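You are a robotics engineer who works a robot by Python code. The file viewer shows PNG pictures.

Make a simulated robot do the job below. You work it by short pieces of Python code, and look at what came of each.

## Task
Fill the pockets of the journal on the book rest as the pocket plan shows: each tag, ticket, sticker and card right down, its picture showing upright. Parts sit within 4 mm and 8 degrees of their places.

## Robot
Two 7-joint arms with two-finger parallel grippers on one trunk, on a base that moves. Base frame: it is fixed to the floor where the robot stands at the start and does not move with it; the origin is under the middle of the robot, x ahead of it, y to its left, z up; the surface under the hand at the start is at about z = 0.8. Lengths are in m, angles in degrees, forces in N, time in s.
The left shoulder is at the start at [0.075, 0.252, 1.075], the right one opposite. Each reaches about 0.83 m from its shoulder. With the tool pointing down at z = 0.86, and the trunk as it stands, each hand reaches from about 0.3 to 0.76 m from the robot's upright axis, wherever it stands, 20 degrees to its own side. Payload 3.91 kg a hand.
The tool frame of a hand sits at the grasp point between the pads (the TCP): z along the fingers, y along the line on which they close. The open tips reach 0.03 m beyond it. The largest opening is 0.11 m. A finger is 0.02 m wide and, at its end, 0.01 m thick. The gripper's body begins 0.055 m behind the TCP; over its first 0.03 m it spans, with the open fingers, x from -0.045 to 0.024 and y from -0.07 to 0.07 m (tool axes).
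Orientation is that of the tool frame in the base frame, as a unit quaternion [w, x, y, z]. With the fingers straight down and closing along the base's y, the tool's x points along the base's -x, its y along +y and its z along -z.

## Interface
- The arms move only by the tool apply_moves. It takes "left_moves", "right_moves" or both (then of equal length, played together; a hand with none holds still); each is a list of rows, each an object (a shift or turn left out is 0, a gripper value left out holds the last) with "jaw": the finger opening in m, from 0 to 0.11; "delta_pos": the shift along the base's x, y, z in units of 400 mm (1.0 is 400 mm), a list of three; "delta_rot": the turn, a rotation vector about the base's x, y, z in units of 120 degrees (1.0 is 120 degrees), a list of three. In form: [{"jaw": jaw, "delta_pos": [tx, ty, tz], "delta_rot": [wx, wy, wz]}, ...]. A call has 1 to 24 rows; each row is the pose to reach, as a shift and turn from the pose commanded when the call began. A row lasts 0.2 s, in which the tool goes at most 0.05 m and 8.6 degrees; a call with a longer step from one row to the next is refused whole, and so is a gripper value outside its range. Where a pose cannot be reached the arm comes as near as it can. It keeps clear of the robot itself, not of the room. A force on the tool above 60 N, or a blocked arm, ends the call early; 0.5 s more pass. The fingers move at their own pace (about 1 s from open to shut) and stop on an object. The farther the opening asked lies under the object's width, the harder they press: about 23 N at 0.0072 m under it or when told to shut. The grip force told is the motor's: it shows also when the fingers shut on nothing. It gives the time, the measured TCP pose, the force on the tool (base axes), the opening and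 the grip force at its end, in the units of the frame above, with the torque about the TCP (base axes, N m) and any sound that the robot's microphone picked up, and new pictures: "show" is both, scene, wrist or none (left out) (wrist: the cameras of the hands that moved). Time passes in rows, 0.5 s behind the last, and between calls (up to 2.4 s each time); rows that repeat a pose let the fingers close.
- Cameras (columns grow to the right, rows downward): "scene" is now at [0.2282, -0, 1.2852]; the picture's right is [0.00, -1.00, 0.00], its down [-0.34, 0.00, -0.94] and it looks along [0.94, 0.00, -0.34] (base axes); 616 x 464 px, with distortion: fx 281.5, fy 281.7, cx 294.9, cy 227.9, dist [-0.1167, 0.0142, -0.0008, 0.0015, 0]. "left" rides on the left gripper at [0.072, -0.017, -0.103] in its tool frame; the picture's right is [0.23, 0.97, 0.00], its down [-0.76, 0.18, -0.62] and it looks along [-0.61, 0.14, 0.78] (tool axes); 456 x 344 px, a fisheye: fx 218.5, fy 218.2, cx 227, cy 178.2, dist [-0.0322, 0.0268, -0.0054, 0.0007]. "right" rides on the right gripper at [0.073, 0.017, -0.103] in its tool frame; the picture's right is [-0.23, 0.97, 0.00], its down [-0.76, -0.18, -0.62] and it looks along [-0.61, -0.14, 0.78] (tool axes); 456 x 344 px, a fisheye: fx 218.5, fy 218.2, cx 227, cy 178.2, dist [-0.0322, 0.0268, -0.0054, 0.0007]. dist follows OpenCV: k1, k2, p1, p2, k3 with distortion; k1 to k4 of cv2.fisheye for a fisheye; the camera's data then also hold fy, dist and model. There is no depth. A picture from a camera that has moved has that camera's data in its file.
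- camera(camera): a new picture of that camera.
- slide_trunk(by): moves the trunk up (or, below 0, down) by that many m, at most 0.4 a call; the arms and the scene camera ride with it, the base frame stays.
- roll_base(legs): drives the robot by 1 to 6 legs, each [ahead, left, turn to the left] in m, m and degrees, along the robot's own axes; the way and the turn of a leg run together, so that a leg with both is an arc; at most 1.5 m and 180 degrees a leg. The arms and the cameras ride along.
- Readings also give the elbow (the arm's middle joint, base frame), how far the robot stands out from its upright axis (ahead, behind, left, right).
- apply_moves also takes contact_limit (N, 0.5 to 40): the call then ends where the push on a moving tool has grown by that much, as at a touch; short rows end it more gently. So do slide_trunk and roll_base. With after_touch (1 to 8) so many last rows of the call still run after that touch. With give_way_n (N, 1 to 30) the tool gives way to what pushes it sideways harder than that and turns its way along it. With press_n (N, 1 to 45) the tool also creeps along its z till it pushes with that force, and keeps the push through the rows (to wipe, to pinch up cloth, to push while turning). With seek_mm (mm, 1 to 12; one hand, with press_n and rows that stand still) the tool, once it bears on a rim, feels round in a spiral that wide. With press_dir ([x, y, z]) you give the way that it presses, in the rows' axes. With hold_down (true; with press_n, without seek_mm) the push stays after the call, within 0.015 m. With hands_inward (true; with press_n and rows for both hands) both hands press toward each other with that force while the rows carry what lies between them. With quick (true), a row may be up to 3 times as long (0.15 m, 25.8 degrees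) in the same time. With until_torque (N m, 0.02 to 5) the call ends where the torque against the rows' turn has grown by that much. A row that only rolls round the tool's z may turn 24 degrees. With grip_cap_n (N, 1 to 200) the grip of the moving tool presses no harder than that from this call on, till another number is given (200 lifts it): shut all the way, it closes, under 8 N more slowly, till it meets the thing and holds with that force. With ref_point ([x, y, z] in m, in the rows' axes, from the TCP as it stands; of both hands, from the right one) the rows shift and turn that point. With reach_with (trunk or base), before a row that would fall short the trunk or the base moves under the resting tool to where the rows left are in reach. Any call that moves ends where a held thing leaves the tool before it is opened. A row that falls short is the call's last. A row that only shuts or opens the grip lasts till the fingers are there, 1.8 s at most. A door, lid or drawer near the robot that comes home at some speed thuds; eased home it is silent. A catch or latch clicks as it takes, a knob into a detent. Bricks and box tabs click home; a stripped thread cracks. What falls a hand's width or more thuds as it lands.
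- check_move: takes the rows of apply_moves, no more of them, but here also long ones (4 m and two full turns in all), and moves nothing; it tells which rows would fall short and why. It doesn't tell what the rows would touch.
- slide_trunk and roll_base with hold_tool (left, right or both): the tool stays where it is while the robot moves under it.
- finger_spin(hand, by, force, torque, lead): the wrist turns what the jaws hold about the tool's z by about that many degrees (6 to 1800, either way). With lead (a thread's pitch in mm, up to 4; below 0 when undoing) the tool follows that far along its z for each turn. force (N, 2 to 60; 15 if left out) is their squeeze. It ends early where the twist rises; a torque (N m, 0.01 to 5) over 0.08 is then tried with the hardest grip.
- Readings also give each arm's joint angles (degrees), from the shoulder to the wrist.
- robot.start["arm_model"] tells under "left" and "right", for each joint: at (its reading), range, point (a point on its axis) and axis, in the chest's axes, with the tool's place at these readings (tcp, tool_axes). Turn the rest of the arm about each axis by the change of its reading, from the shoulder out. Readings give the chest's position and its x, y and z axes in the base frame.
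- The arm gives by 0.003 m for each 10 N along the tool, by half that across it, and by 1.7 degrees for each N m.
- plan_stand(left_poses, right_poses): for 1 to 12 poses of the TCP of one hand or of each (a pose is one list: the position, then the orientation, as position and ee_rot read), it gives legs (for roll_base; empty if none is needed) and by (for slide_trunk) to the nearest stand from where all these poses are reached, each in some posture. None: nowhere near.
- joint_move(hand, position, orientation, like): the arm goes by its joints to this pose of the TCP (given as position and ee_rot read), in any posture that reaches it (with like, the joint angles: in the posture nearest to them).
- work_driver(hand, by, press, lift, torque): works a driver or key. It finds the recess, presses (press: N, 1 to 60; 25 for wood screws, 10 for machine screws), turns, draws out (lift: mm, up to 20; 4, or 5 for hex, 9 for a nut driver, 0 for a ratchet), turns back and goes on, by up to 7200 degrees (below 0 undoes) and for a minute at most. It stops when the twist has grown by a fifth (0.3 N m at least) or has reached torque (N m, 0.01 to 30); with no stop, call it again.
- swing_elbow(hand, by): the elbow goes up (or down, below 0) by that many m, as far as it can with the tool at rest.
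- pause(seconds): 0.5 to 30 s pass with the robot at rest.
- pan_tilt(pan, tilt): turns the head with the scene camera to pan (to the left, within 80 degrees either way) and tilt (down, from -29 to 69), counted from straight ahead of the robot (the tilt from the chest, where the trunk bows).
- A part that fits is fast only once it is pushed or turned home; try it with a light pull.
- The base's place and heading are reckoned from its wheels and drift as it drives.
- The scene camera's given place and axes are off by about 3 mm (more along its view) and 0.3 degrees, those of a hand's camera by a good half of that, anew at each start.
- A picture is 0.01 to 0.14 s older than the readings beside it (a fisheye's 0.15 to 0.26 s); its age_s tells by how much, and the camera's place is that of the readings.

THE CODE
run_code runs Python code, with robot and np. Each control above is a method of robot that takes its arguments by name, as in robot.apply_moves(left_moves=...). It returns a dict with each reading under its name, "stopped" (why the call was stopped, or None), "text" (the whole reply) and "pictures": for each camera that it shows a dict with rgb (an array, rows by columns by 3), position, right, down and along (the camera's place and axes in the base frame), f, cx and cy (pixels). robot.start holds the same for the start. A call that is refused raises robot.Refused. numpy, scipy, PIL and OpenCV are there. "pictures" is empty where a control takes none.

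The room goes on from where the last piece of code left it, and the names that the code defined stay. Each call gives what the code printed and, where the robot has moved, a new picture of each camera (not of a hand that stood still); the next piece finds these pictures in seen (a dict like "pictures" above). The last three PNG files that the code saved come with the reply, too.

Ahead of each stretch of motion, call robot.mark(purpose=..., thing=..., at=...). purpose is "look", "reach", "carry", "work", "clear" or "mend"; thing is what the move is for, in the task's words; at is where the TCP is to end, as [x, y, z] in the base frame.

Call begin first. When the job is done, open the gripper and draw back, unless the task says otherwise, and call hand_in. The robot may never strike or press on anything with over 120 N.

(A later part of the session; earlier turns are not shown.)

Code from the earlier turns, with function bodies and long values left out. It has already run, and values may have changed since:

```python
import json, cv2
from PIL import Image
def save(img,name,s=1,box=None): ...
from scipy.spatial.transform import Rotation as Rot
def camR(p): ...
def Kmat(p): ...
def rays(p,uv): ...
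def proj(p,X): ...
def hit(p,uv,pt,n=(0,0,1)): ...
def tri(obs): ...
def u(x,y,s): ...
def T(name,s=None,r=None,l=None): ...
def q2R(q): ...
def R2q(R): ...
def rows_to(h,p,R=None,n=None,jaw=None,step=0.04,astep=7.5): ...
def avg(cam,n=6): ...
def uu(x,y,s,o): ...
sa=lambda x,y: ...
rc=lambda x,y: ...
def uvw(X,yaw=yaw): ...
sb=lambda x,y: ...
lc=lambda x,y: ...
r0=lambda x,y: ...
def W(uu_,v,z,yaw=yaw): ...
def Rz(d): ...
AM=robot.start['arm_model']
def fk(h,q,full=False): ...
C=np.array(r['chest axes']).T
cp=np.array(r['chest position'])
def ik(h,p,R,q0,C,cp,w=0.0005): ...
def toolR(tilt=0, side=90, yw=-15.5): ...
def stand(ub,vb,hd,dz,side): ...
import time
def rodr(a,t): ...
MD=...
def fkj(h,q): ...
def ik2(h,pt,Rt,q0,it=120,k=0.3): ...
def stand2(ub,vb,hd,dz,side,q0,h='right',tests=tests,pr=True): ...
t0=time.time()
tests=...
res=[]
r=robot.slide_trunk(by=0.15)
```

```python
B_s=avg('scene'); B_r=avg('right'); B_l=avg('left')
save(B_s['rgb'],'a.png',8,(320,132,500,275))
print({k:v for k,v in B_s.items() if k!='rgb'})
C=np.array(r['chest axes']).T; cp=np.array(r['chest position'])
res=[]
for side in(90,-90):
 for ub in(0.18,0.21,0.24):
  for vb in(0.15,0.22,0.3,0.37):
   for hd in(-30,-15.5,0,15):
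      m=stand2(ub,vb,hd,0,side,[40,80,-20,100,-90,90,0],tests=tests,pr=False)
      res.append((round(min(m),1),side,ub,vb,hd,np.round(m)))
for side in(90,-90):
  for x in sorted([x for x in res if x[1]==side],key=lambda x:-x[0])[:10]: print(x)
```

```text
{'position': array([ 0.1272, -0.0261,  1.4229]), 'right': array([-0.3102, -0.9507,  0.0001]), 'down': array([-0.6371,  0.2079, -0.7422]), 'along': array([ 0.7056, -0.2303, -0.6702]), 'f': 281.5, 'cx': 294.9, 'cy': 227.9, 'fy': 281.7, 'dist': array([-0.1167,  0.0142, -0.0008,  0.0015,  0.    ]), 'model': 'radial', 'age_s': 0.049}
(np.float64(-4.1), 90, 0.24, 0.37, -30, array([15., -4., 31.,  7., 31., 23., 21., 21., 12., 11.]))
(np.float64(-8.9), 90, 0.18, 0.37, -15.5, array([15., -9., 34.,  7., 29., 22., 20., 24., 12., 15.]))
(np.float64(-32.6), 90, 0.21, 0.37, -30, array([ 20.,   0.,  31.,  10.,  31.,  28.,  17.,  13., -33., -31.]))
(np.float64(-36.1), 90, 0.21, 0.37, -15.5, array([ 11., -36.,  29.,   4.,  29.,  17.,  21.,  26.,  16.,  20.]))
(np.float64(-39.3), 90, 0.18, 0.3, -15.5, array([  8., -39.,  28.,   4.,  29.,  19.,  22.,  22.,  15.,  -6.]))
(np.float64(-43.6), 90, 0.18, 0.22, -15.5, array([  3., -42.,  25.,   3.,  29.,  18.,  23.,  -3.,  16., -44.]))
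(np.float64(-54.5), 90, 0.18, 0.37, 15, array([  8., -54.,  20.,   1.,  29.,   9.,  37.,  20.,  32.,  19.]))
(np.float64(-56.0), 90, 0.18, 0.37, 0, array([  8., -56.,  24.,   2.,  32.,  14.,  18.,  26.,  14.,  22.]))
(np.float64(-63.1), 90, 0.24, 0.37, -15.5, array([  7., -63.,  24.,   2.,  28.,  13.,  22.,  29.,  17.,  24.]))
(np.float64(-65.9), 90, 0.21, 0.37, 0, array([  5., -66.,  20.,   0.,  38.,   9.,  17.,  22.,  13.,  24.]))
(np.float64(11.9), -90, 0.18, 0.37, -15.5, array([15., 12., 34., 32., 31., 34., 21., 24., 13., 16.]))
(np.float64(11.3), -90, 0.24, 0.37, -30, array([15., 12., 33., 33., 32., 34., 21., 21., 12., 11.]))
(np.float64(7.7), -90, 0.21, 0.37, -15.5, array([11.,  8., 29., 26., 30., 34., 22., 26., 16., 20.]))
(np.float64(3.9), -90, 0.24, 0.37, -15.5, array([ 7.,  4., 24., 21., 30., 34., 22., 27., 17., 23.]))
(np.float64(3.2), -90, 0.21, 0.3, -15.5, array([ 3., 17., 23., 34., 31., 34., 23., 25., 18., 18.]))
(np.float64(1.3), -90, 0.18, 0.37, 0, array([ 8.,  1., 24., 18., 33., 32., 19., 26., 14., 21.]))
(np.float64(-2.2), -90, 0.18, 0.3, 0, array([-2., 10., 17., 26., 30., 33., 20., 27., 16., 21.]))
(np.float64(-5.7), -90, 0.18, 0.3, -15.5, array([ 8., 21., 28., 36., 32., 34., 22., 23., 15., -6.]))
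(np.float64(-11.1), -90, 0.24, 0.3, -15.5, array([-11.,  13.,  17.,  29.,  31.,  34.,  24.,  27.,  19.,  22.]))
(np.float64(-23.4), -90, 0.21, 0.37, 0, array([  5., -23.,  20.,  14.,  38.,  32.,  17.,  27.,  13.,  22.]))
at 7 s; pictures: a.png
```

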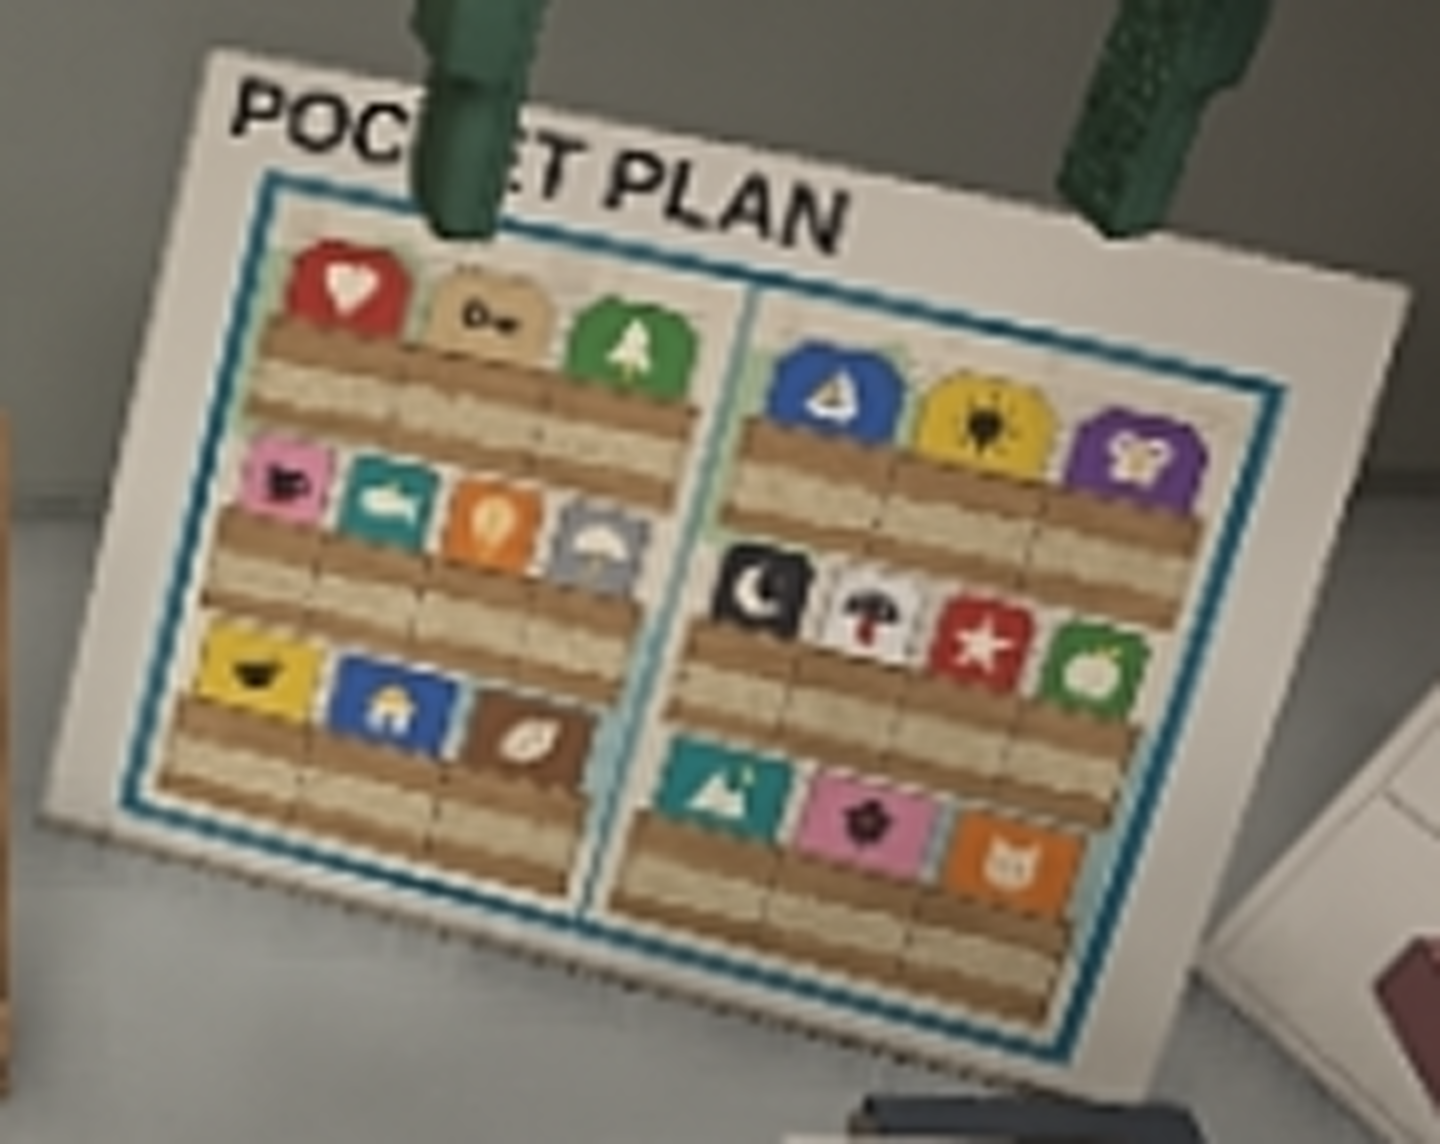

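```python
im=B_l['rgb'].copy(); im=cv2.resize(im,None,fx=3,fy=3,interpolation=cv2.INTER_CUBIC)
cen=W(0.19,0.36,0)
for rad,z,col in((0.40,0.0,(255,0,0)),(0.65,0.0,(0,0,255))):
    X=[cen+[rad*np.cos(a),rad*np.sin(a),z] for a in np.linspace(0,2*np.pi,90)]
    for p in proj(B_l,X): cv2.circle(im,(int(p[0]*3+1),int(p[1]*3+1)),3,col,-1)
Image.fromarray(im).save('a.png')
```

```text
at 7 s; pictures: a.png
```

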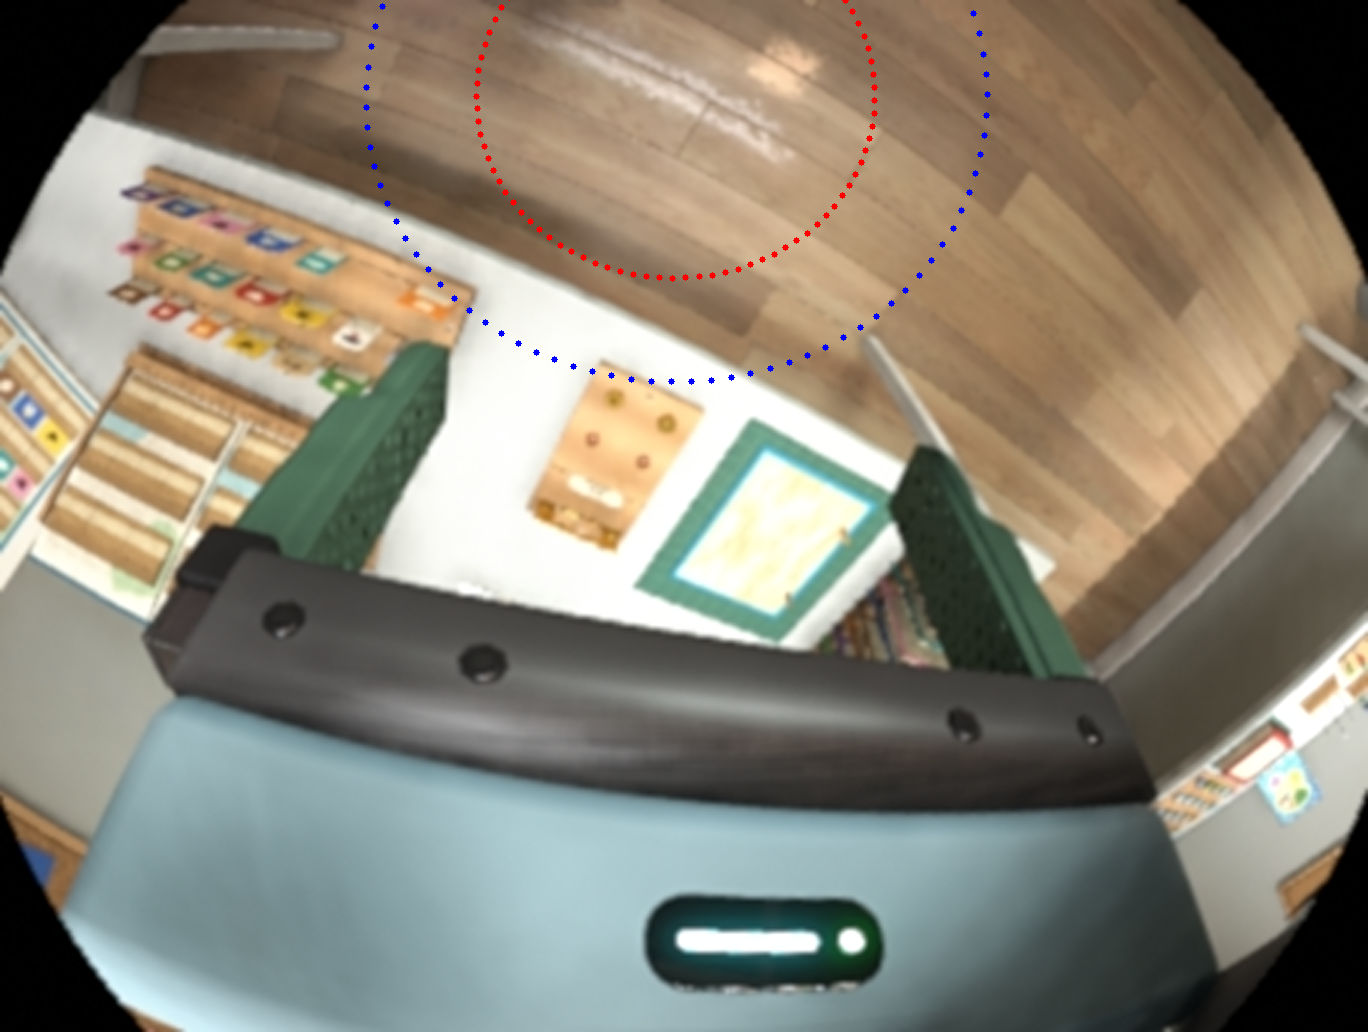

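```python
th=np.radians(-15.5); D=W(0.19,0.36,0)[:2]-np.array(r['robot x, y, heading'][:2])
M=np.array([[np.sin(th),-(1-np.cos(th))],[1-np.cos(th),np.sin(th)]])/th
a,l=np.linalg.solve(M,D); print(a,l)
robot.mark(purpose="reach",thing="stand in front of the rack and the journal",at=list(W(0.59,0.06,1.268)))
r=robot.roll_base(legs=[[float(a),float(l),-15.5]])
print(r['text'])
```

```text
0.23774152859635767 0.32909307989871167
clock: 10.5
left_position: [0.7212, 0.5153, 1.2705]
left_ee_rot: [0.001, 0.14, 0.99, 0.0]
left_contact_force: [-1.3, -0.4, -0.2]
left_wrist_torque: [0.0, 0.0, -0.01]
left_width: 0.1099
left_gripper_force: 0.1
left_joint angles: [130.8, 63.7, -81.6, 111.4, 115.1, -114.9, 54.3]
left_elbow: [0.604, 0.7642, 1.3196]
right_position: [0.5858, -0.103, 1.2687]
right_ee_rot: [0.0, 0.267, 0.964, 0.0]
right_contact_force: [0.4, -0.8, -0.9]
right_wrist_torque: [0.06, -0.01, 0.05]
right_width: 0.1099
right_gripper_force: 0.0
right_joint angles: [-8.5, 136.3, 38.1, 104.2, -47.5, 86.1, -127.9]
right_elbow: [0.2876, -0.1896, 1.4607]
trunk travel left (down, up): [-0.487, 0.027]
robot x, y, heading: [0.2851, 0.2997, -16.2]
stands out: [0.452, 0.28, 0.607, 0.551]
chest position: [0.2883, 0.2946, 1.2399]
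chest axes: [[0.9342, -0.2688, -0.2346], [0.2766, 0.961, 0.0005], [0.2253, -0.0654, 0.9721]]
head pan, tilt: [-18.1, 42.0]
at 11 s; pictures: scene, right, left
```

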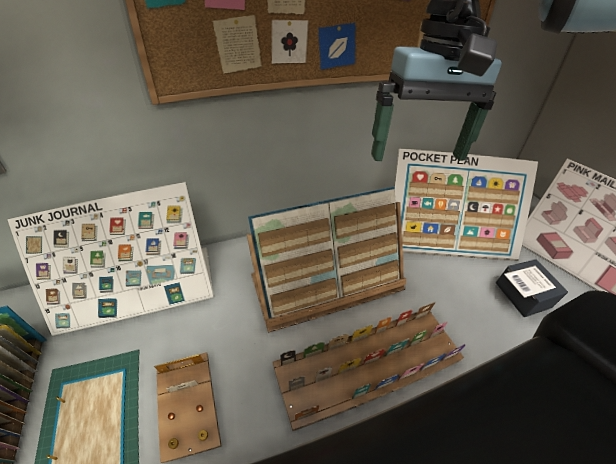

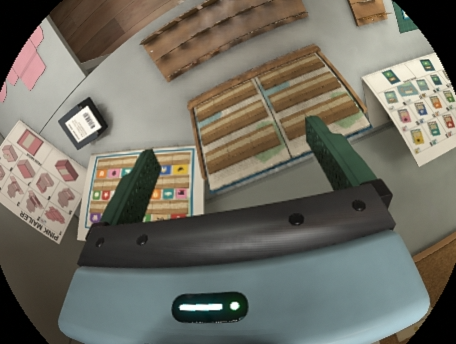

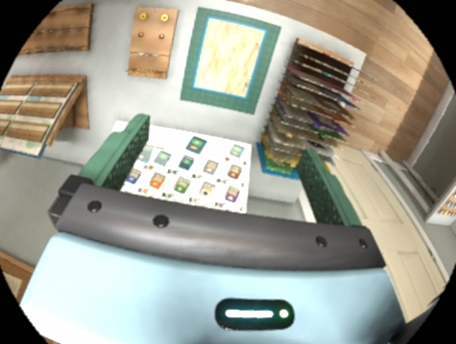

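```python
C_s=avg('scene'); C_r=avg('right'); C_l=avg('left')
save(C_s['rgb'],'a.png',8,(240,180,420,340))
save(C_r['rgb'],'b.png',7,(175,35,385,200))
save(C_l['rgb'],'c.png',12,(0,60,100,170))
```

```text
at 11 s; pictures: a.png, b.png, c.png
```

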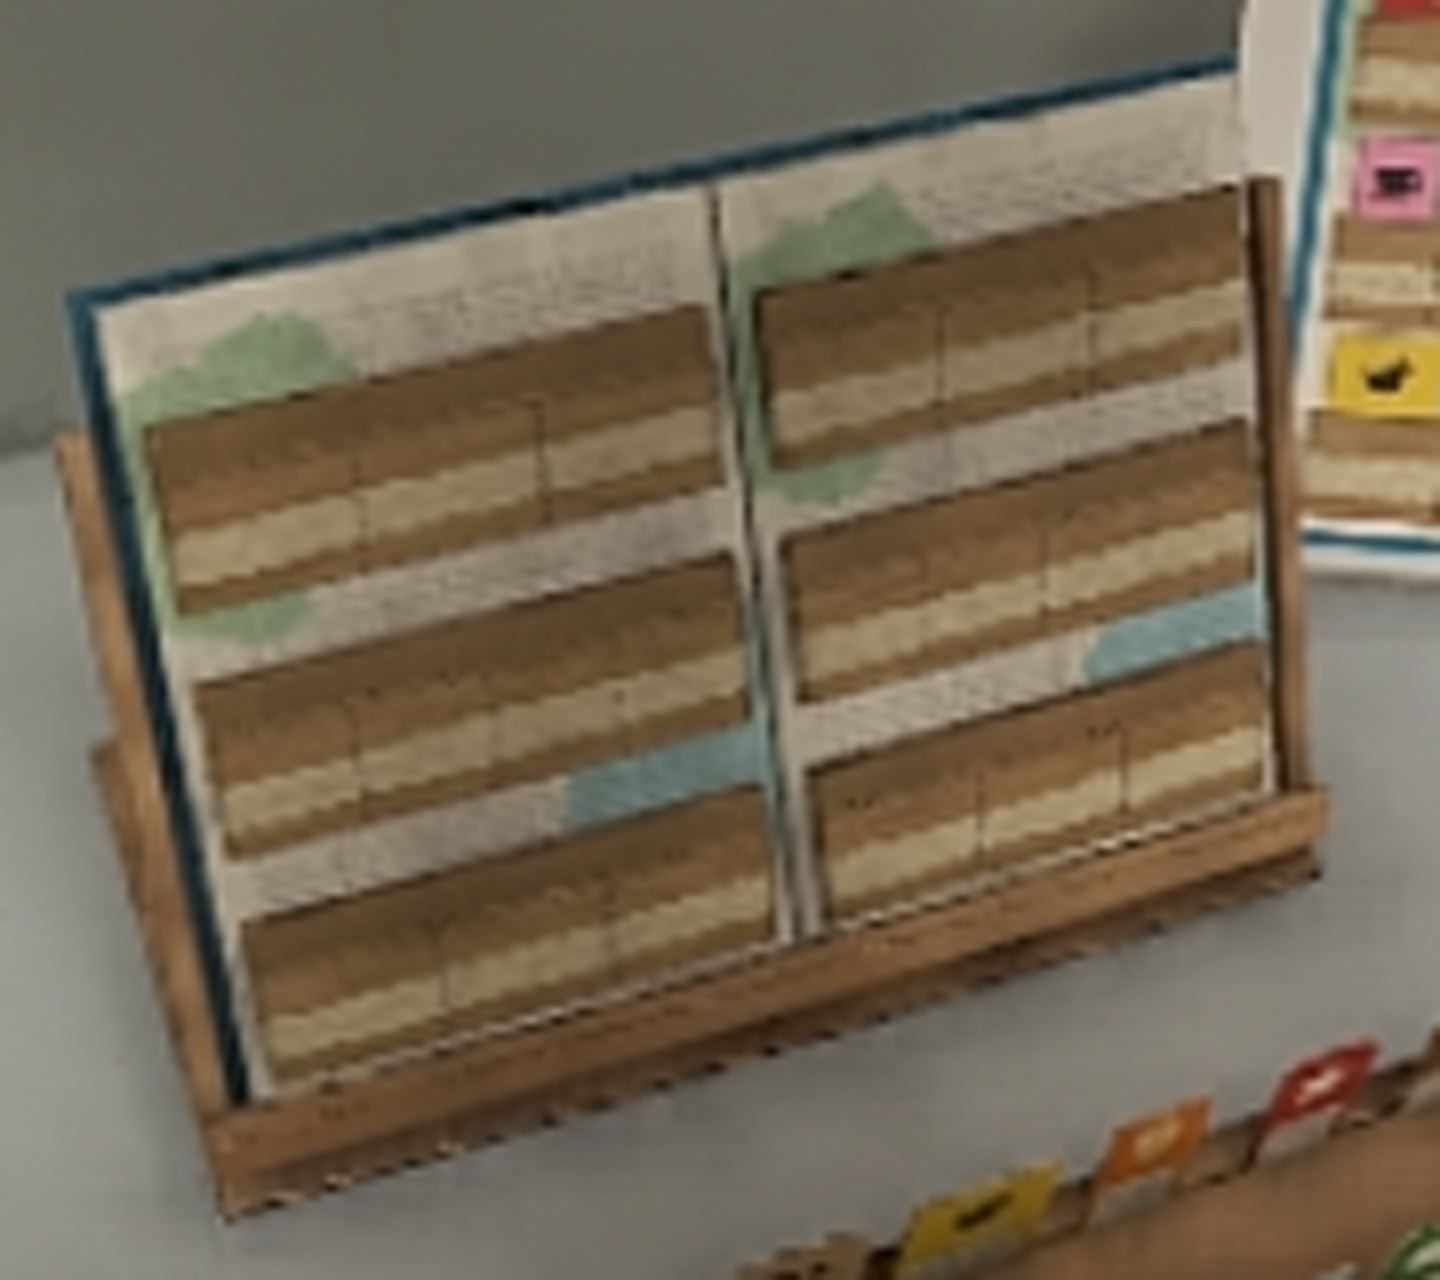

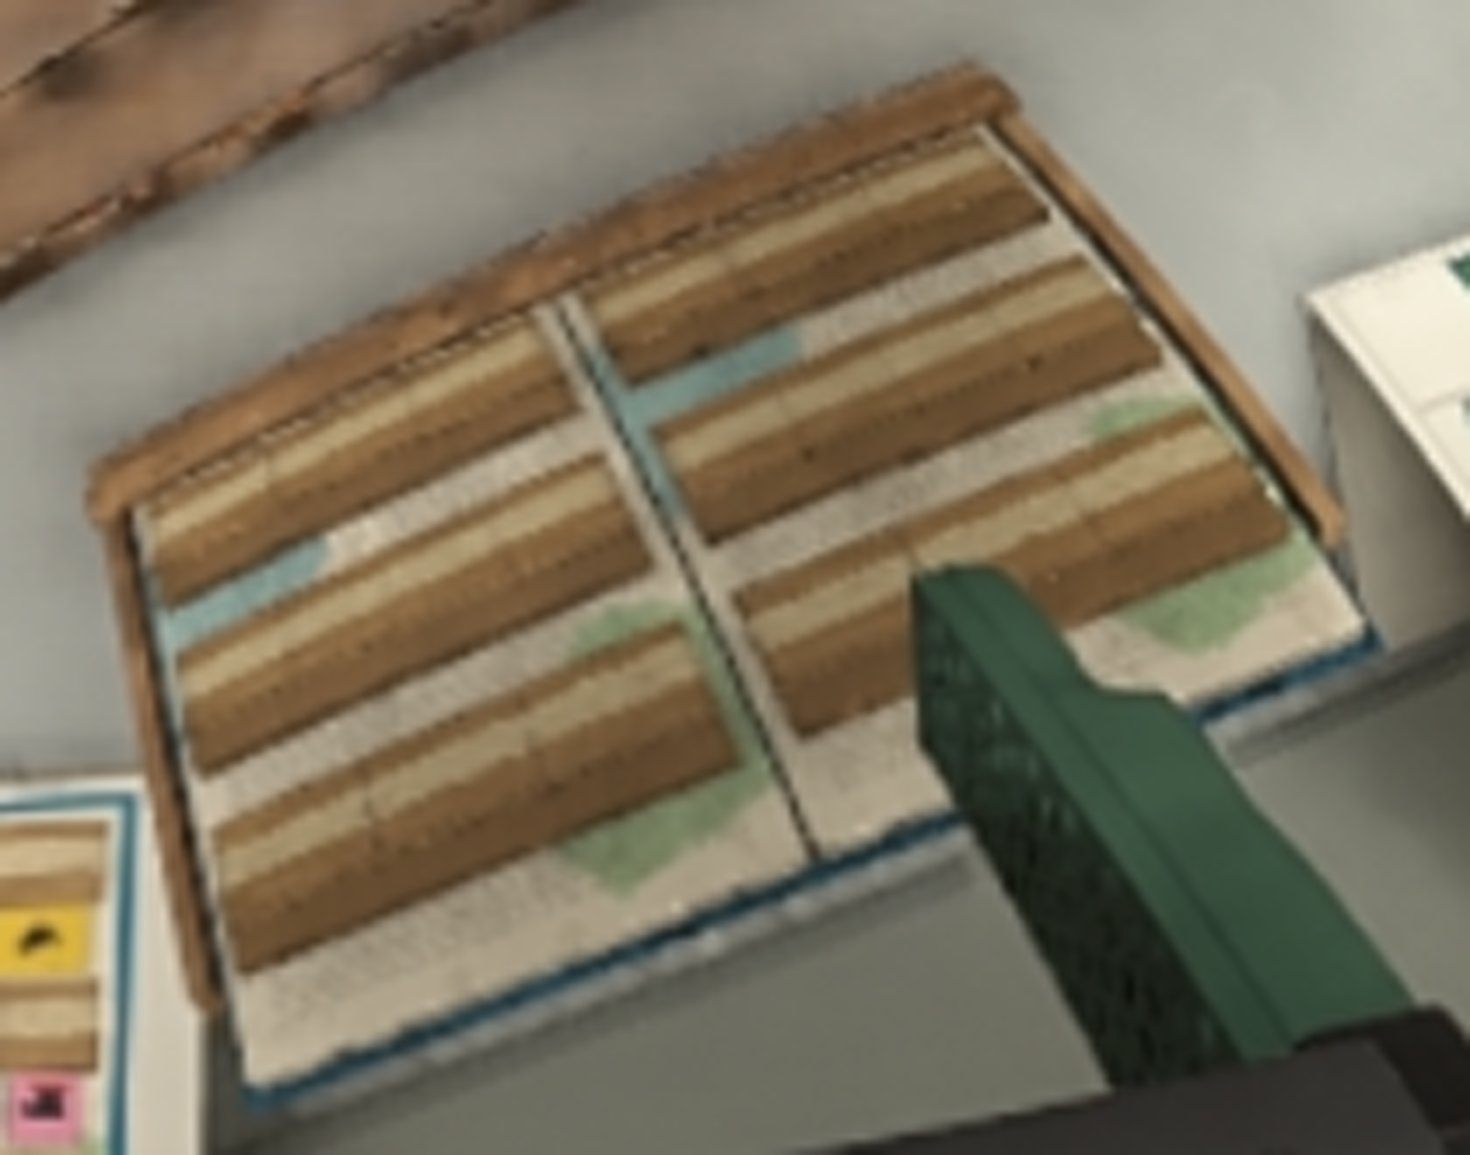

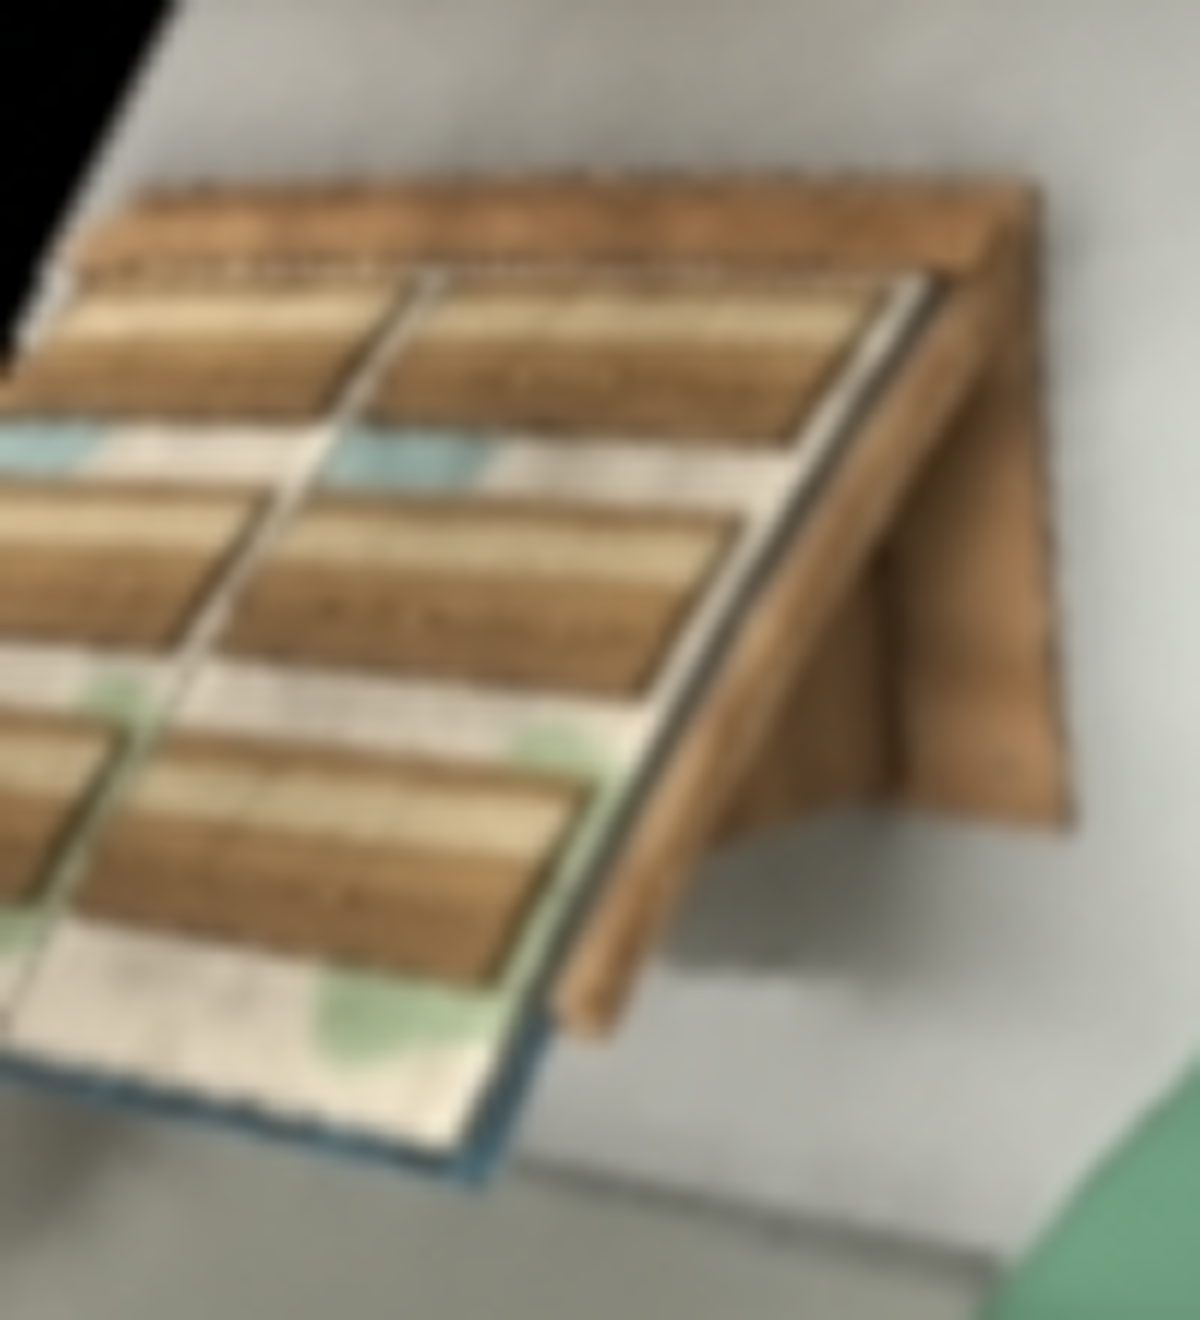

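```python
sa=lambda x,y:(C_s,uu(x,y,8,(240,180)))
rb=lambda x,y:(C_r,uu(x,y,7,(175,35)))
lc=lambda x,y:(C_l,uu(x,y,12,(0,60)))
for name,o in {'L1TL':[sa(146,428),rb(1290,533),lc(492,990)],'L1BL':[sa(180,617),rb(1203,404),lc(597,790)],
 'L2TL':[sa(192,685),rb(1163,358),lc(642,697)],'L2BL':[sa(228,862),rb(1080,256),lc(745,518)],'L3TL':[sa(240,925),rb(1050,215),lc(790,447)],
 'L1TR':[sa(704,303),rb(805,741),lc(68,922)],'L2TR':[sa(732,555),rb(710,547),lc(205,655)],'L3TR':[sa(762,782),rb(630,393)],
 'R1TL':[sa(753,292),rb(745,765)],'R1TR':[sa(1246,180),rb(240,977)],'R2TL':[sa(780,542),rb(655,573)],'R2TR':[sa(1250,416),rb(203,778)],'R3TL':[sa(806,770),rb(585,410)],'R3TR':[sa(1260,640),rb(168,610)],
 'pageTL':[sa(98,312),rb(1365,628),lc(452,1148)],'spineT':[sa(712,188),rb(816,856)],
 }.items():
    X,e=tri(o); print(name,uvw(X),e)
def pose(h='right',rr=None):
    rr=rr or r
    return np.array(rr[h+'_position']),q2R(rr[h+'_ee_rot'])
from scipy.spatial.transform import Slerp
def mkrows(ps,Rs,jaws,p0,R0):
    out=[]
    for p,R,j in zip(ps,Rs,jaws):
        row={'delta_pos':[float(x) for x in (np.array(p)-p0)/0.4],'delta_rot':[float(x) for x in np.degrees((R*R0.inv()).as_rotvec())/120]}
        if j is not None: row['jaw']=float(j)
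        out.append(row)
    return out
def ease(n):
    s=np.arange(1,n+1)/n
    return 0.5*s+0.5*(3*s*s-2*s**3)
def line(p0,R0,p1,R1,n):
    s=ease(n); sl=Slerp([0,1],Rot.concatenate([R0,R1]))
    return [p0+(np.array(p1)-p0)*x for x in s],[sl(min(x,1)) for x in s]
p0,R0=pose()
ps,Rs=line(p0,R0,W(0.665,0.10,1.00),toolR(0,-90),12)
rows=mkrows(ps,Rs,[0.03]*12,p0,R0)
print(robot.check_move(right_moves=rows)['text'])
```

```text
L1TL [0.753  0.2652 1.0179] [array([2.6, 0.1]), array([ 1.6, -0.6]), array([0.8, 0.7])]
L1BL [0.7286 0.2663 0.9722] [array([ 2.3, -0.6]), array([ 1.3, -0.6]), array([0.9, 0.1])]
L2TL [0.7184 0.2658 0.9528] [array([2.8, 0.1]), array([ 1.6, -0.9]), array([0.7, 0.9])]
L2BL [0.6939 0.2656 0.9066] [array([ 2.6, -0.7]), array([ 1.2, -1. ]), array([0.9, 0.5])]
L3TL [0.6836 0.2664 0.8888] [array([ 2.4, -0.2]), array([ 1.3, -0.8]), array([0.7, 0.6])]
L1TR [0.7514 0.1077 1.0206] [array([ 1.7, -0.1]), array([ 1.2, -0.6]), array([0.4, 0.5])]
L2TR [0.7154 0.108  0.9562] [array([ 2.2, -0.5]), array([ 1.1, -1.3]), array([0.6, 0.8])]
L3TR [0.6898 0.1059 0.8781] [array([0.5, 0.4]), array([0.6, 0.3])]
R1TL [0.7615 0.0888 1.0088] [array([1. , 0.8]), array([1.3, 0.8])]
R1TR [ 0.7489 -0.0674  1.0222] [array([1. , 0.5]), array([1.2, 0.5])]
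R2TL [0.7283 0.0878 0.938 ] [array([1. , 0.7]), array([1.2, 0.6])]
R2TR [ 0.7179 -0.0676  0.953 ] [array([1. , 0.4]), array([1.1, 0.4])]
R3TL [0.6897 0.0902 0.8768] [array([0.9, 0.6]), array([1. , 0.5])]
R3TR [ 0.6843 -0.0687  0.8841] [array([0.9, 0.4]), array([1. , 0.3])]
pageTL [0.7724 0.2707 1.0454] [array([ 2.8, -0.4]), array([ 1.6, -0.9]), array([1. , 0.5])]
spineT [0.7801 0.0965 1.0352] [array([0.7, 0.7]), array([0.9, 0.7])]
every row is in reach
at 11 s; pictures: scene
```

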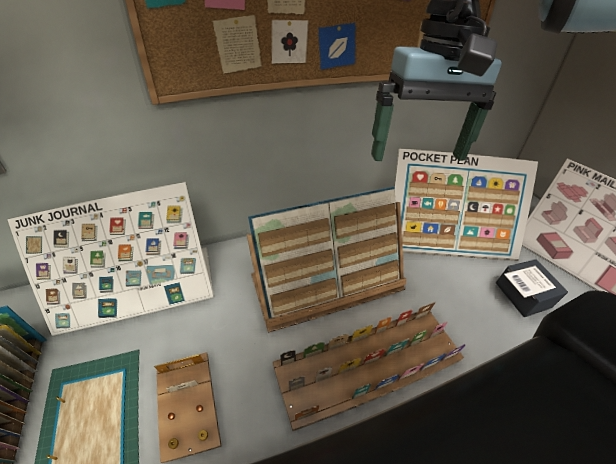

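```python
robot.mark(purpose="look",thing="pockets of the journal, on the way to the rack",at=list(W(0.665,0.10,1.00)))
r=robot.apply_moves(right_moves=rows)
print(r['text'])
D_r=avg('right'); D_s=avg('scene')
save(D_r['rgb'],'a.png',3.4)
print(uvw(pose()[0]))
```

```text
clock: 13.5
left_position: [0.7211, 0.5155, 1.27]
left_ee_rot: [0.001, 0.14, 0.99, -0.001]
left_contact_force: [0.3, 0.0, 0.4]
left_wrist_torque: [0.01, 0.01, 0.03]
left_width: 0.1099
left_gripper_force: 0.1
left_joint angles: [131.4, 63.7, -81.9, 111.4, 115.3, -114.9, 54.3]
left_elbow: [0.604, 0.7642, 1.3196]
right_position: [0.6673, -0.0787, 1.0004]
right_ee_rot: [-0.001, 0.797, 0.604, 0.0]
right_contact_force: [-0.6, 0.6, 0.6]
right_wrist_torque: [-0.03, 0.02, 0.03]
right_width: 0.0304
right_gripper_force: 0.1
right_joint angles: [-47.0, 142.9, 40.7, 102.3, -70.6, 57.2, -41.0]
right_elbow: [0.4289, -0.2009, 1.3518]
right joints allow a turn about the tool's z of: [210.0, -130.0]
trunk travel left (down, up): [-0.487, 0.027]
robot x, y, heading: [0.2854, 0.2999, -16.2]
stands out: [0.529, 0.28, 0.608, 0.518]
chest position: [0.2885, 0.2958, 1.239]
chest axes: [[0.9333, -0.2687, -0.2382], [0.2767, 0.961, 0.0], [0.229, -0.0659, 0.9712]]
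head pan, tilt: [-18.1, 42.0]
[0.6641 0.1025 1.0004]
at 13 s; pictures: scene, right, a.png
```

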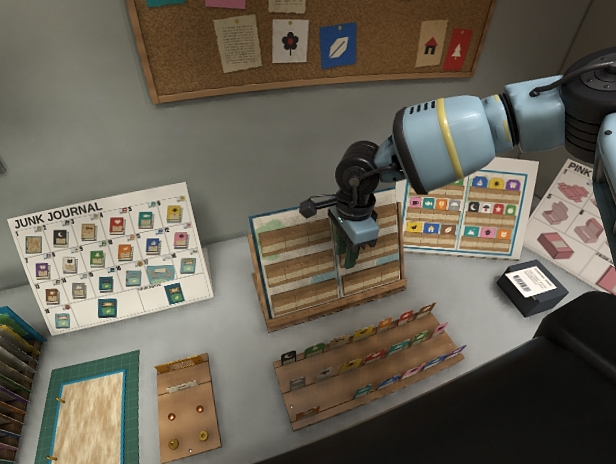

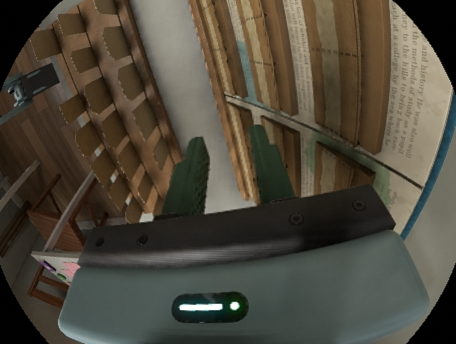

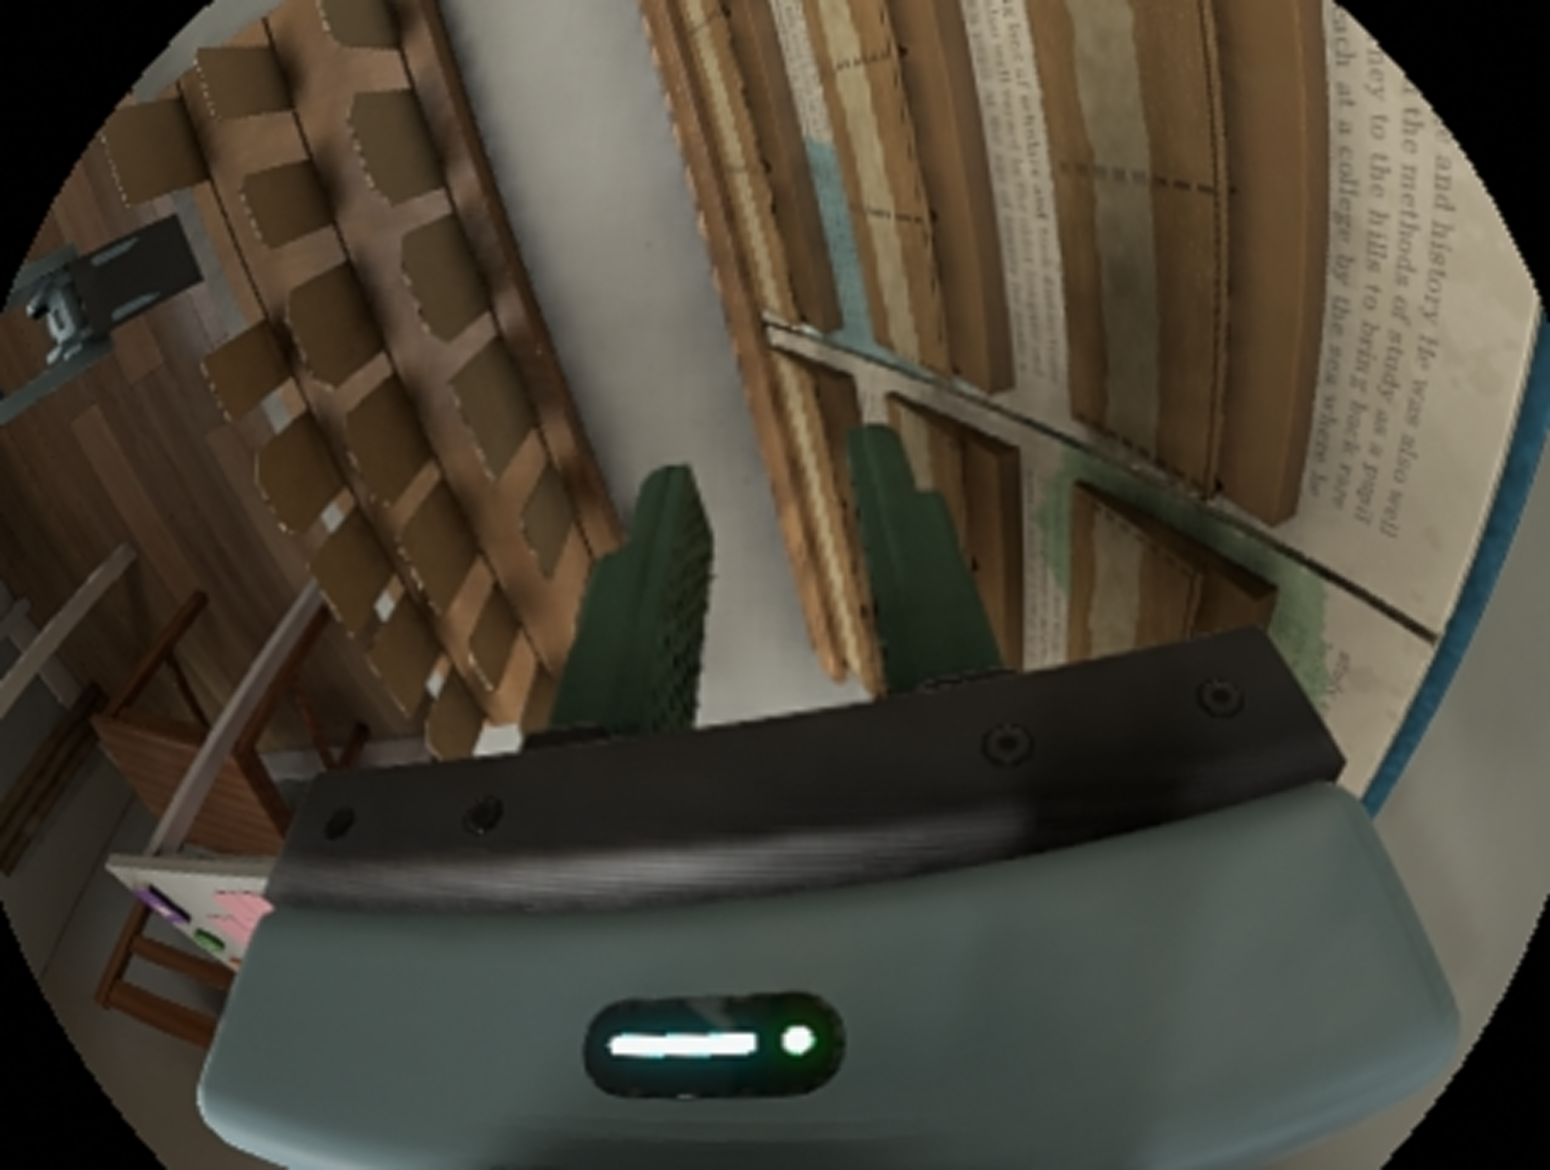

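```python
def bright(img,g=0.7,k=1.25): return np.clip(255*(img/255.*k)**g,0,255).astype(np.uint8)
D_r=avg('right',12)
save(bright(D_r['rgb']),'a.png',10,(270,90,420,200))
save(bright(D_r['rgb']),'b.png',10,(200,0,340,150))
save(bright(D_r['rgb']),'c.png',10,(300,0,420,120))
```

```text
at 13 s; pictures: a.png, b.png, c.png
```

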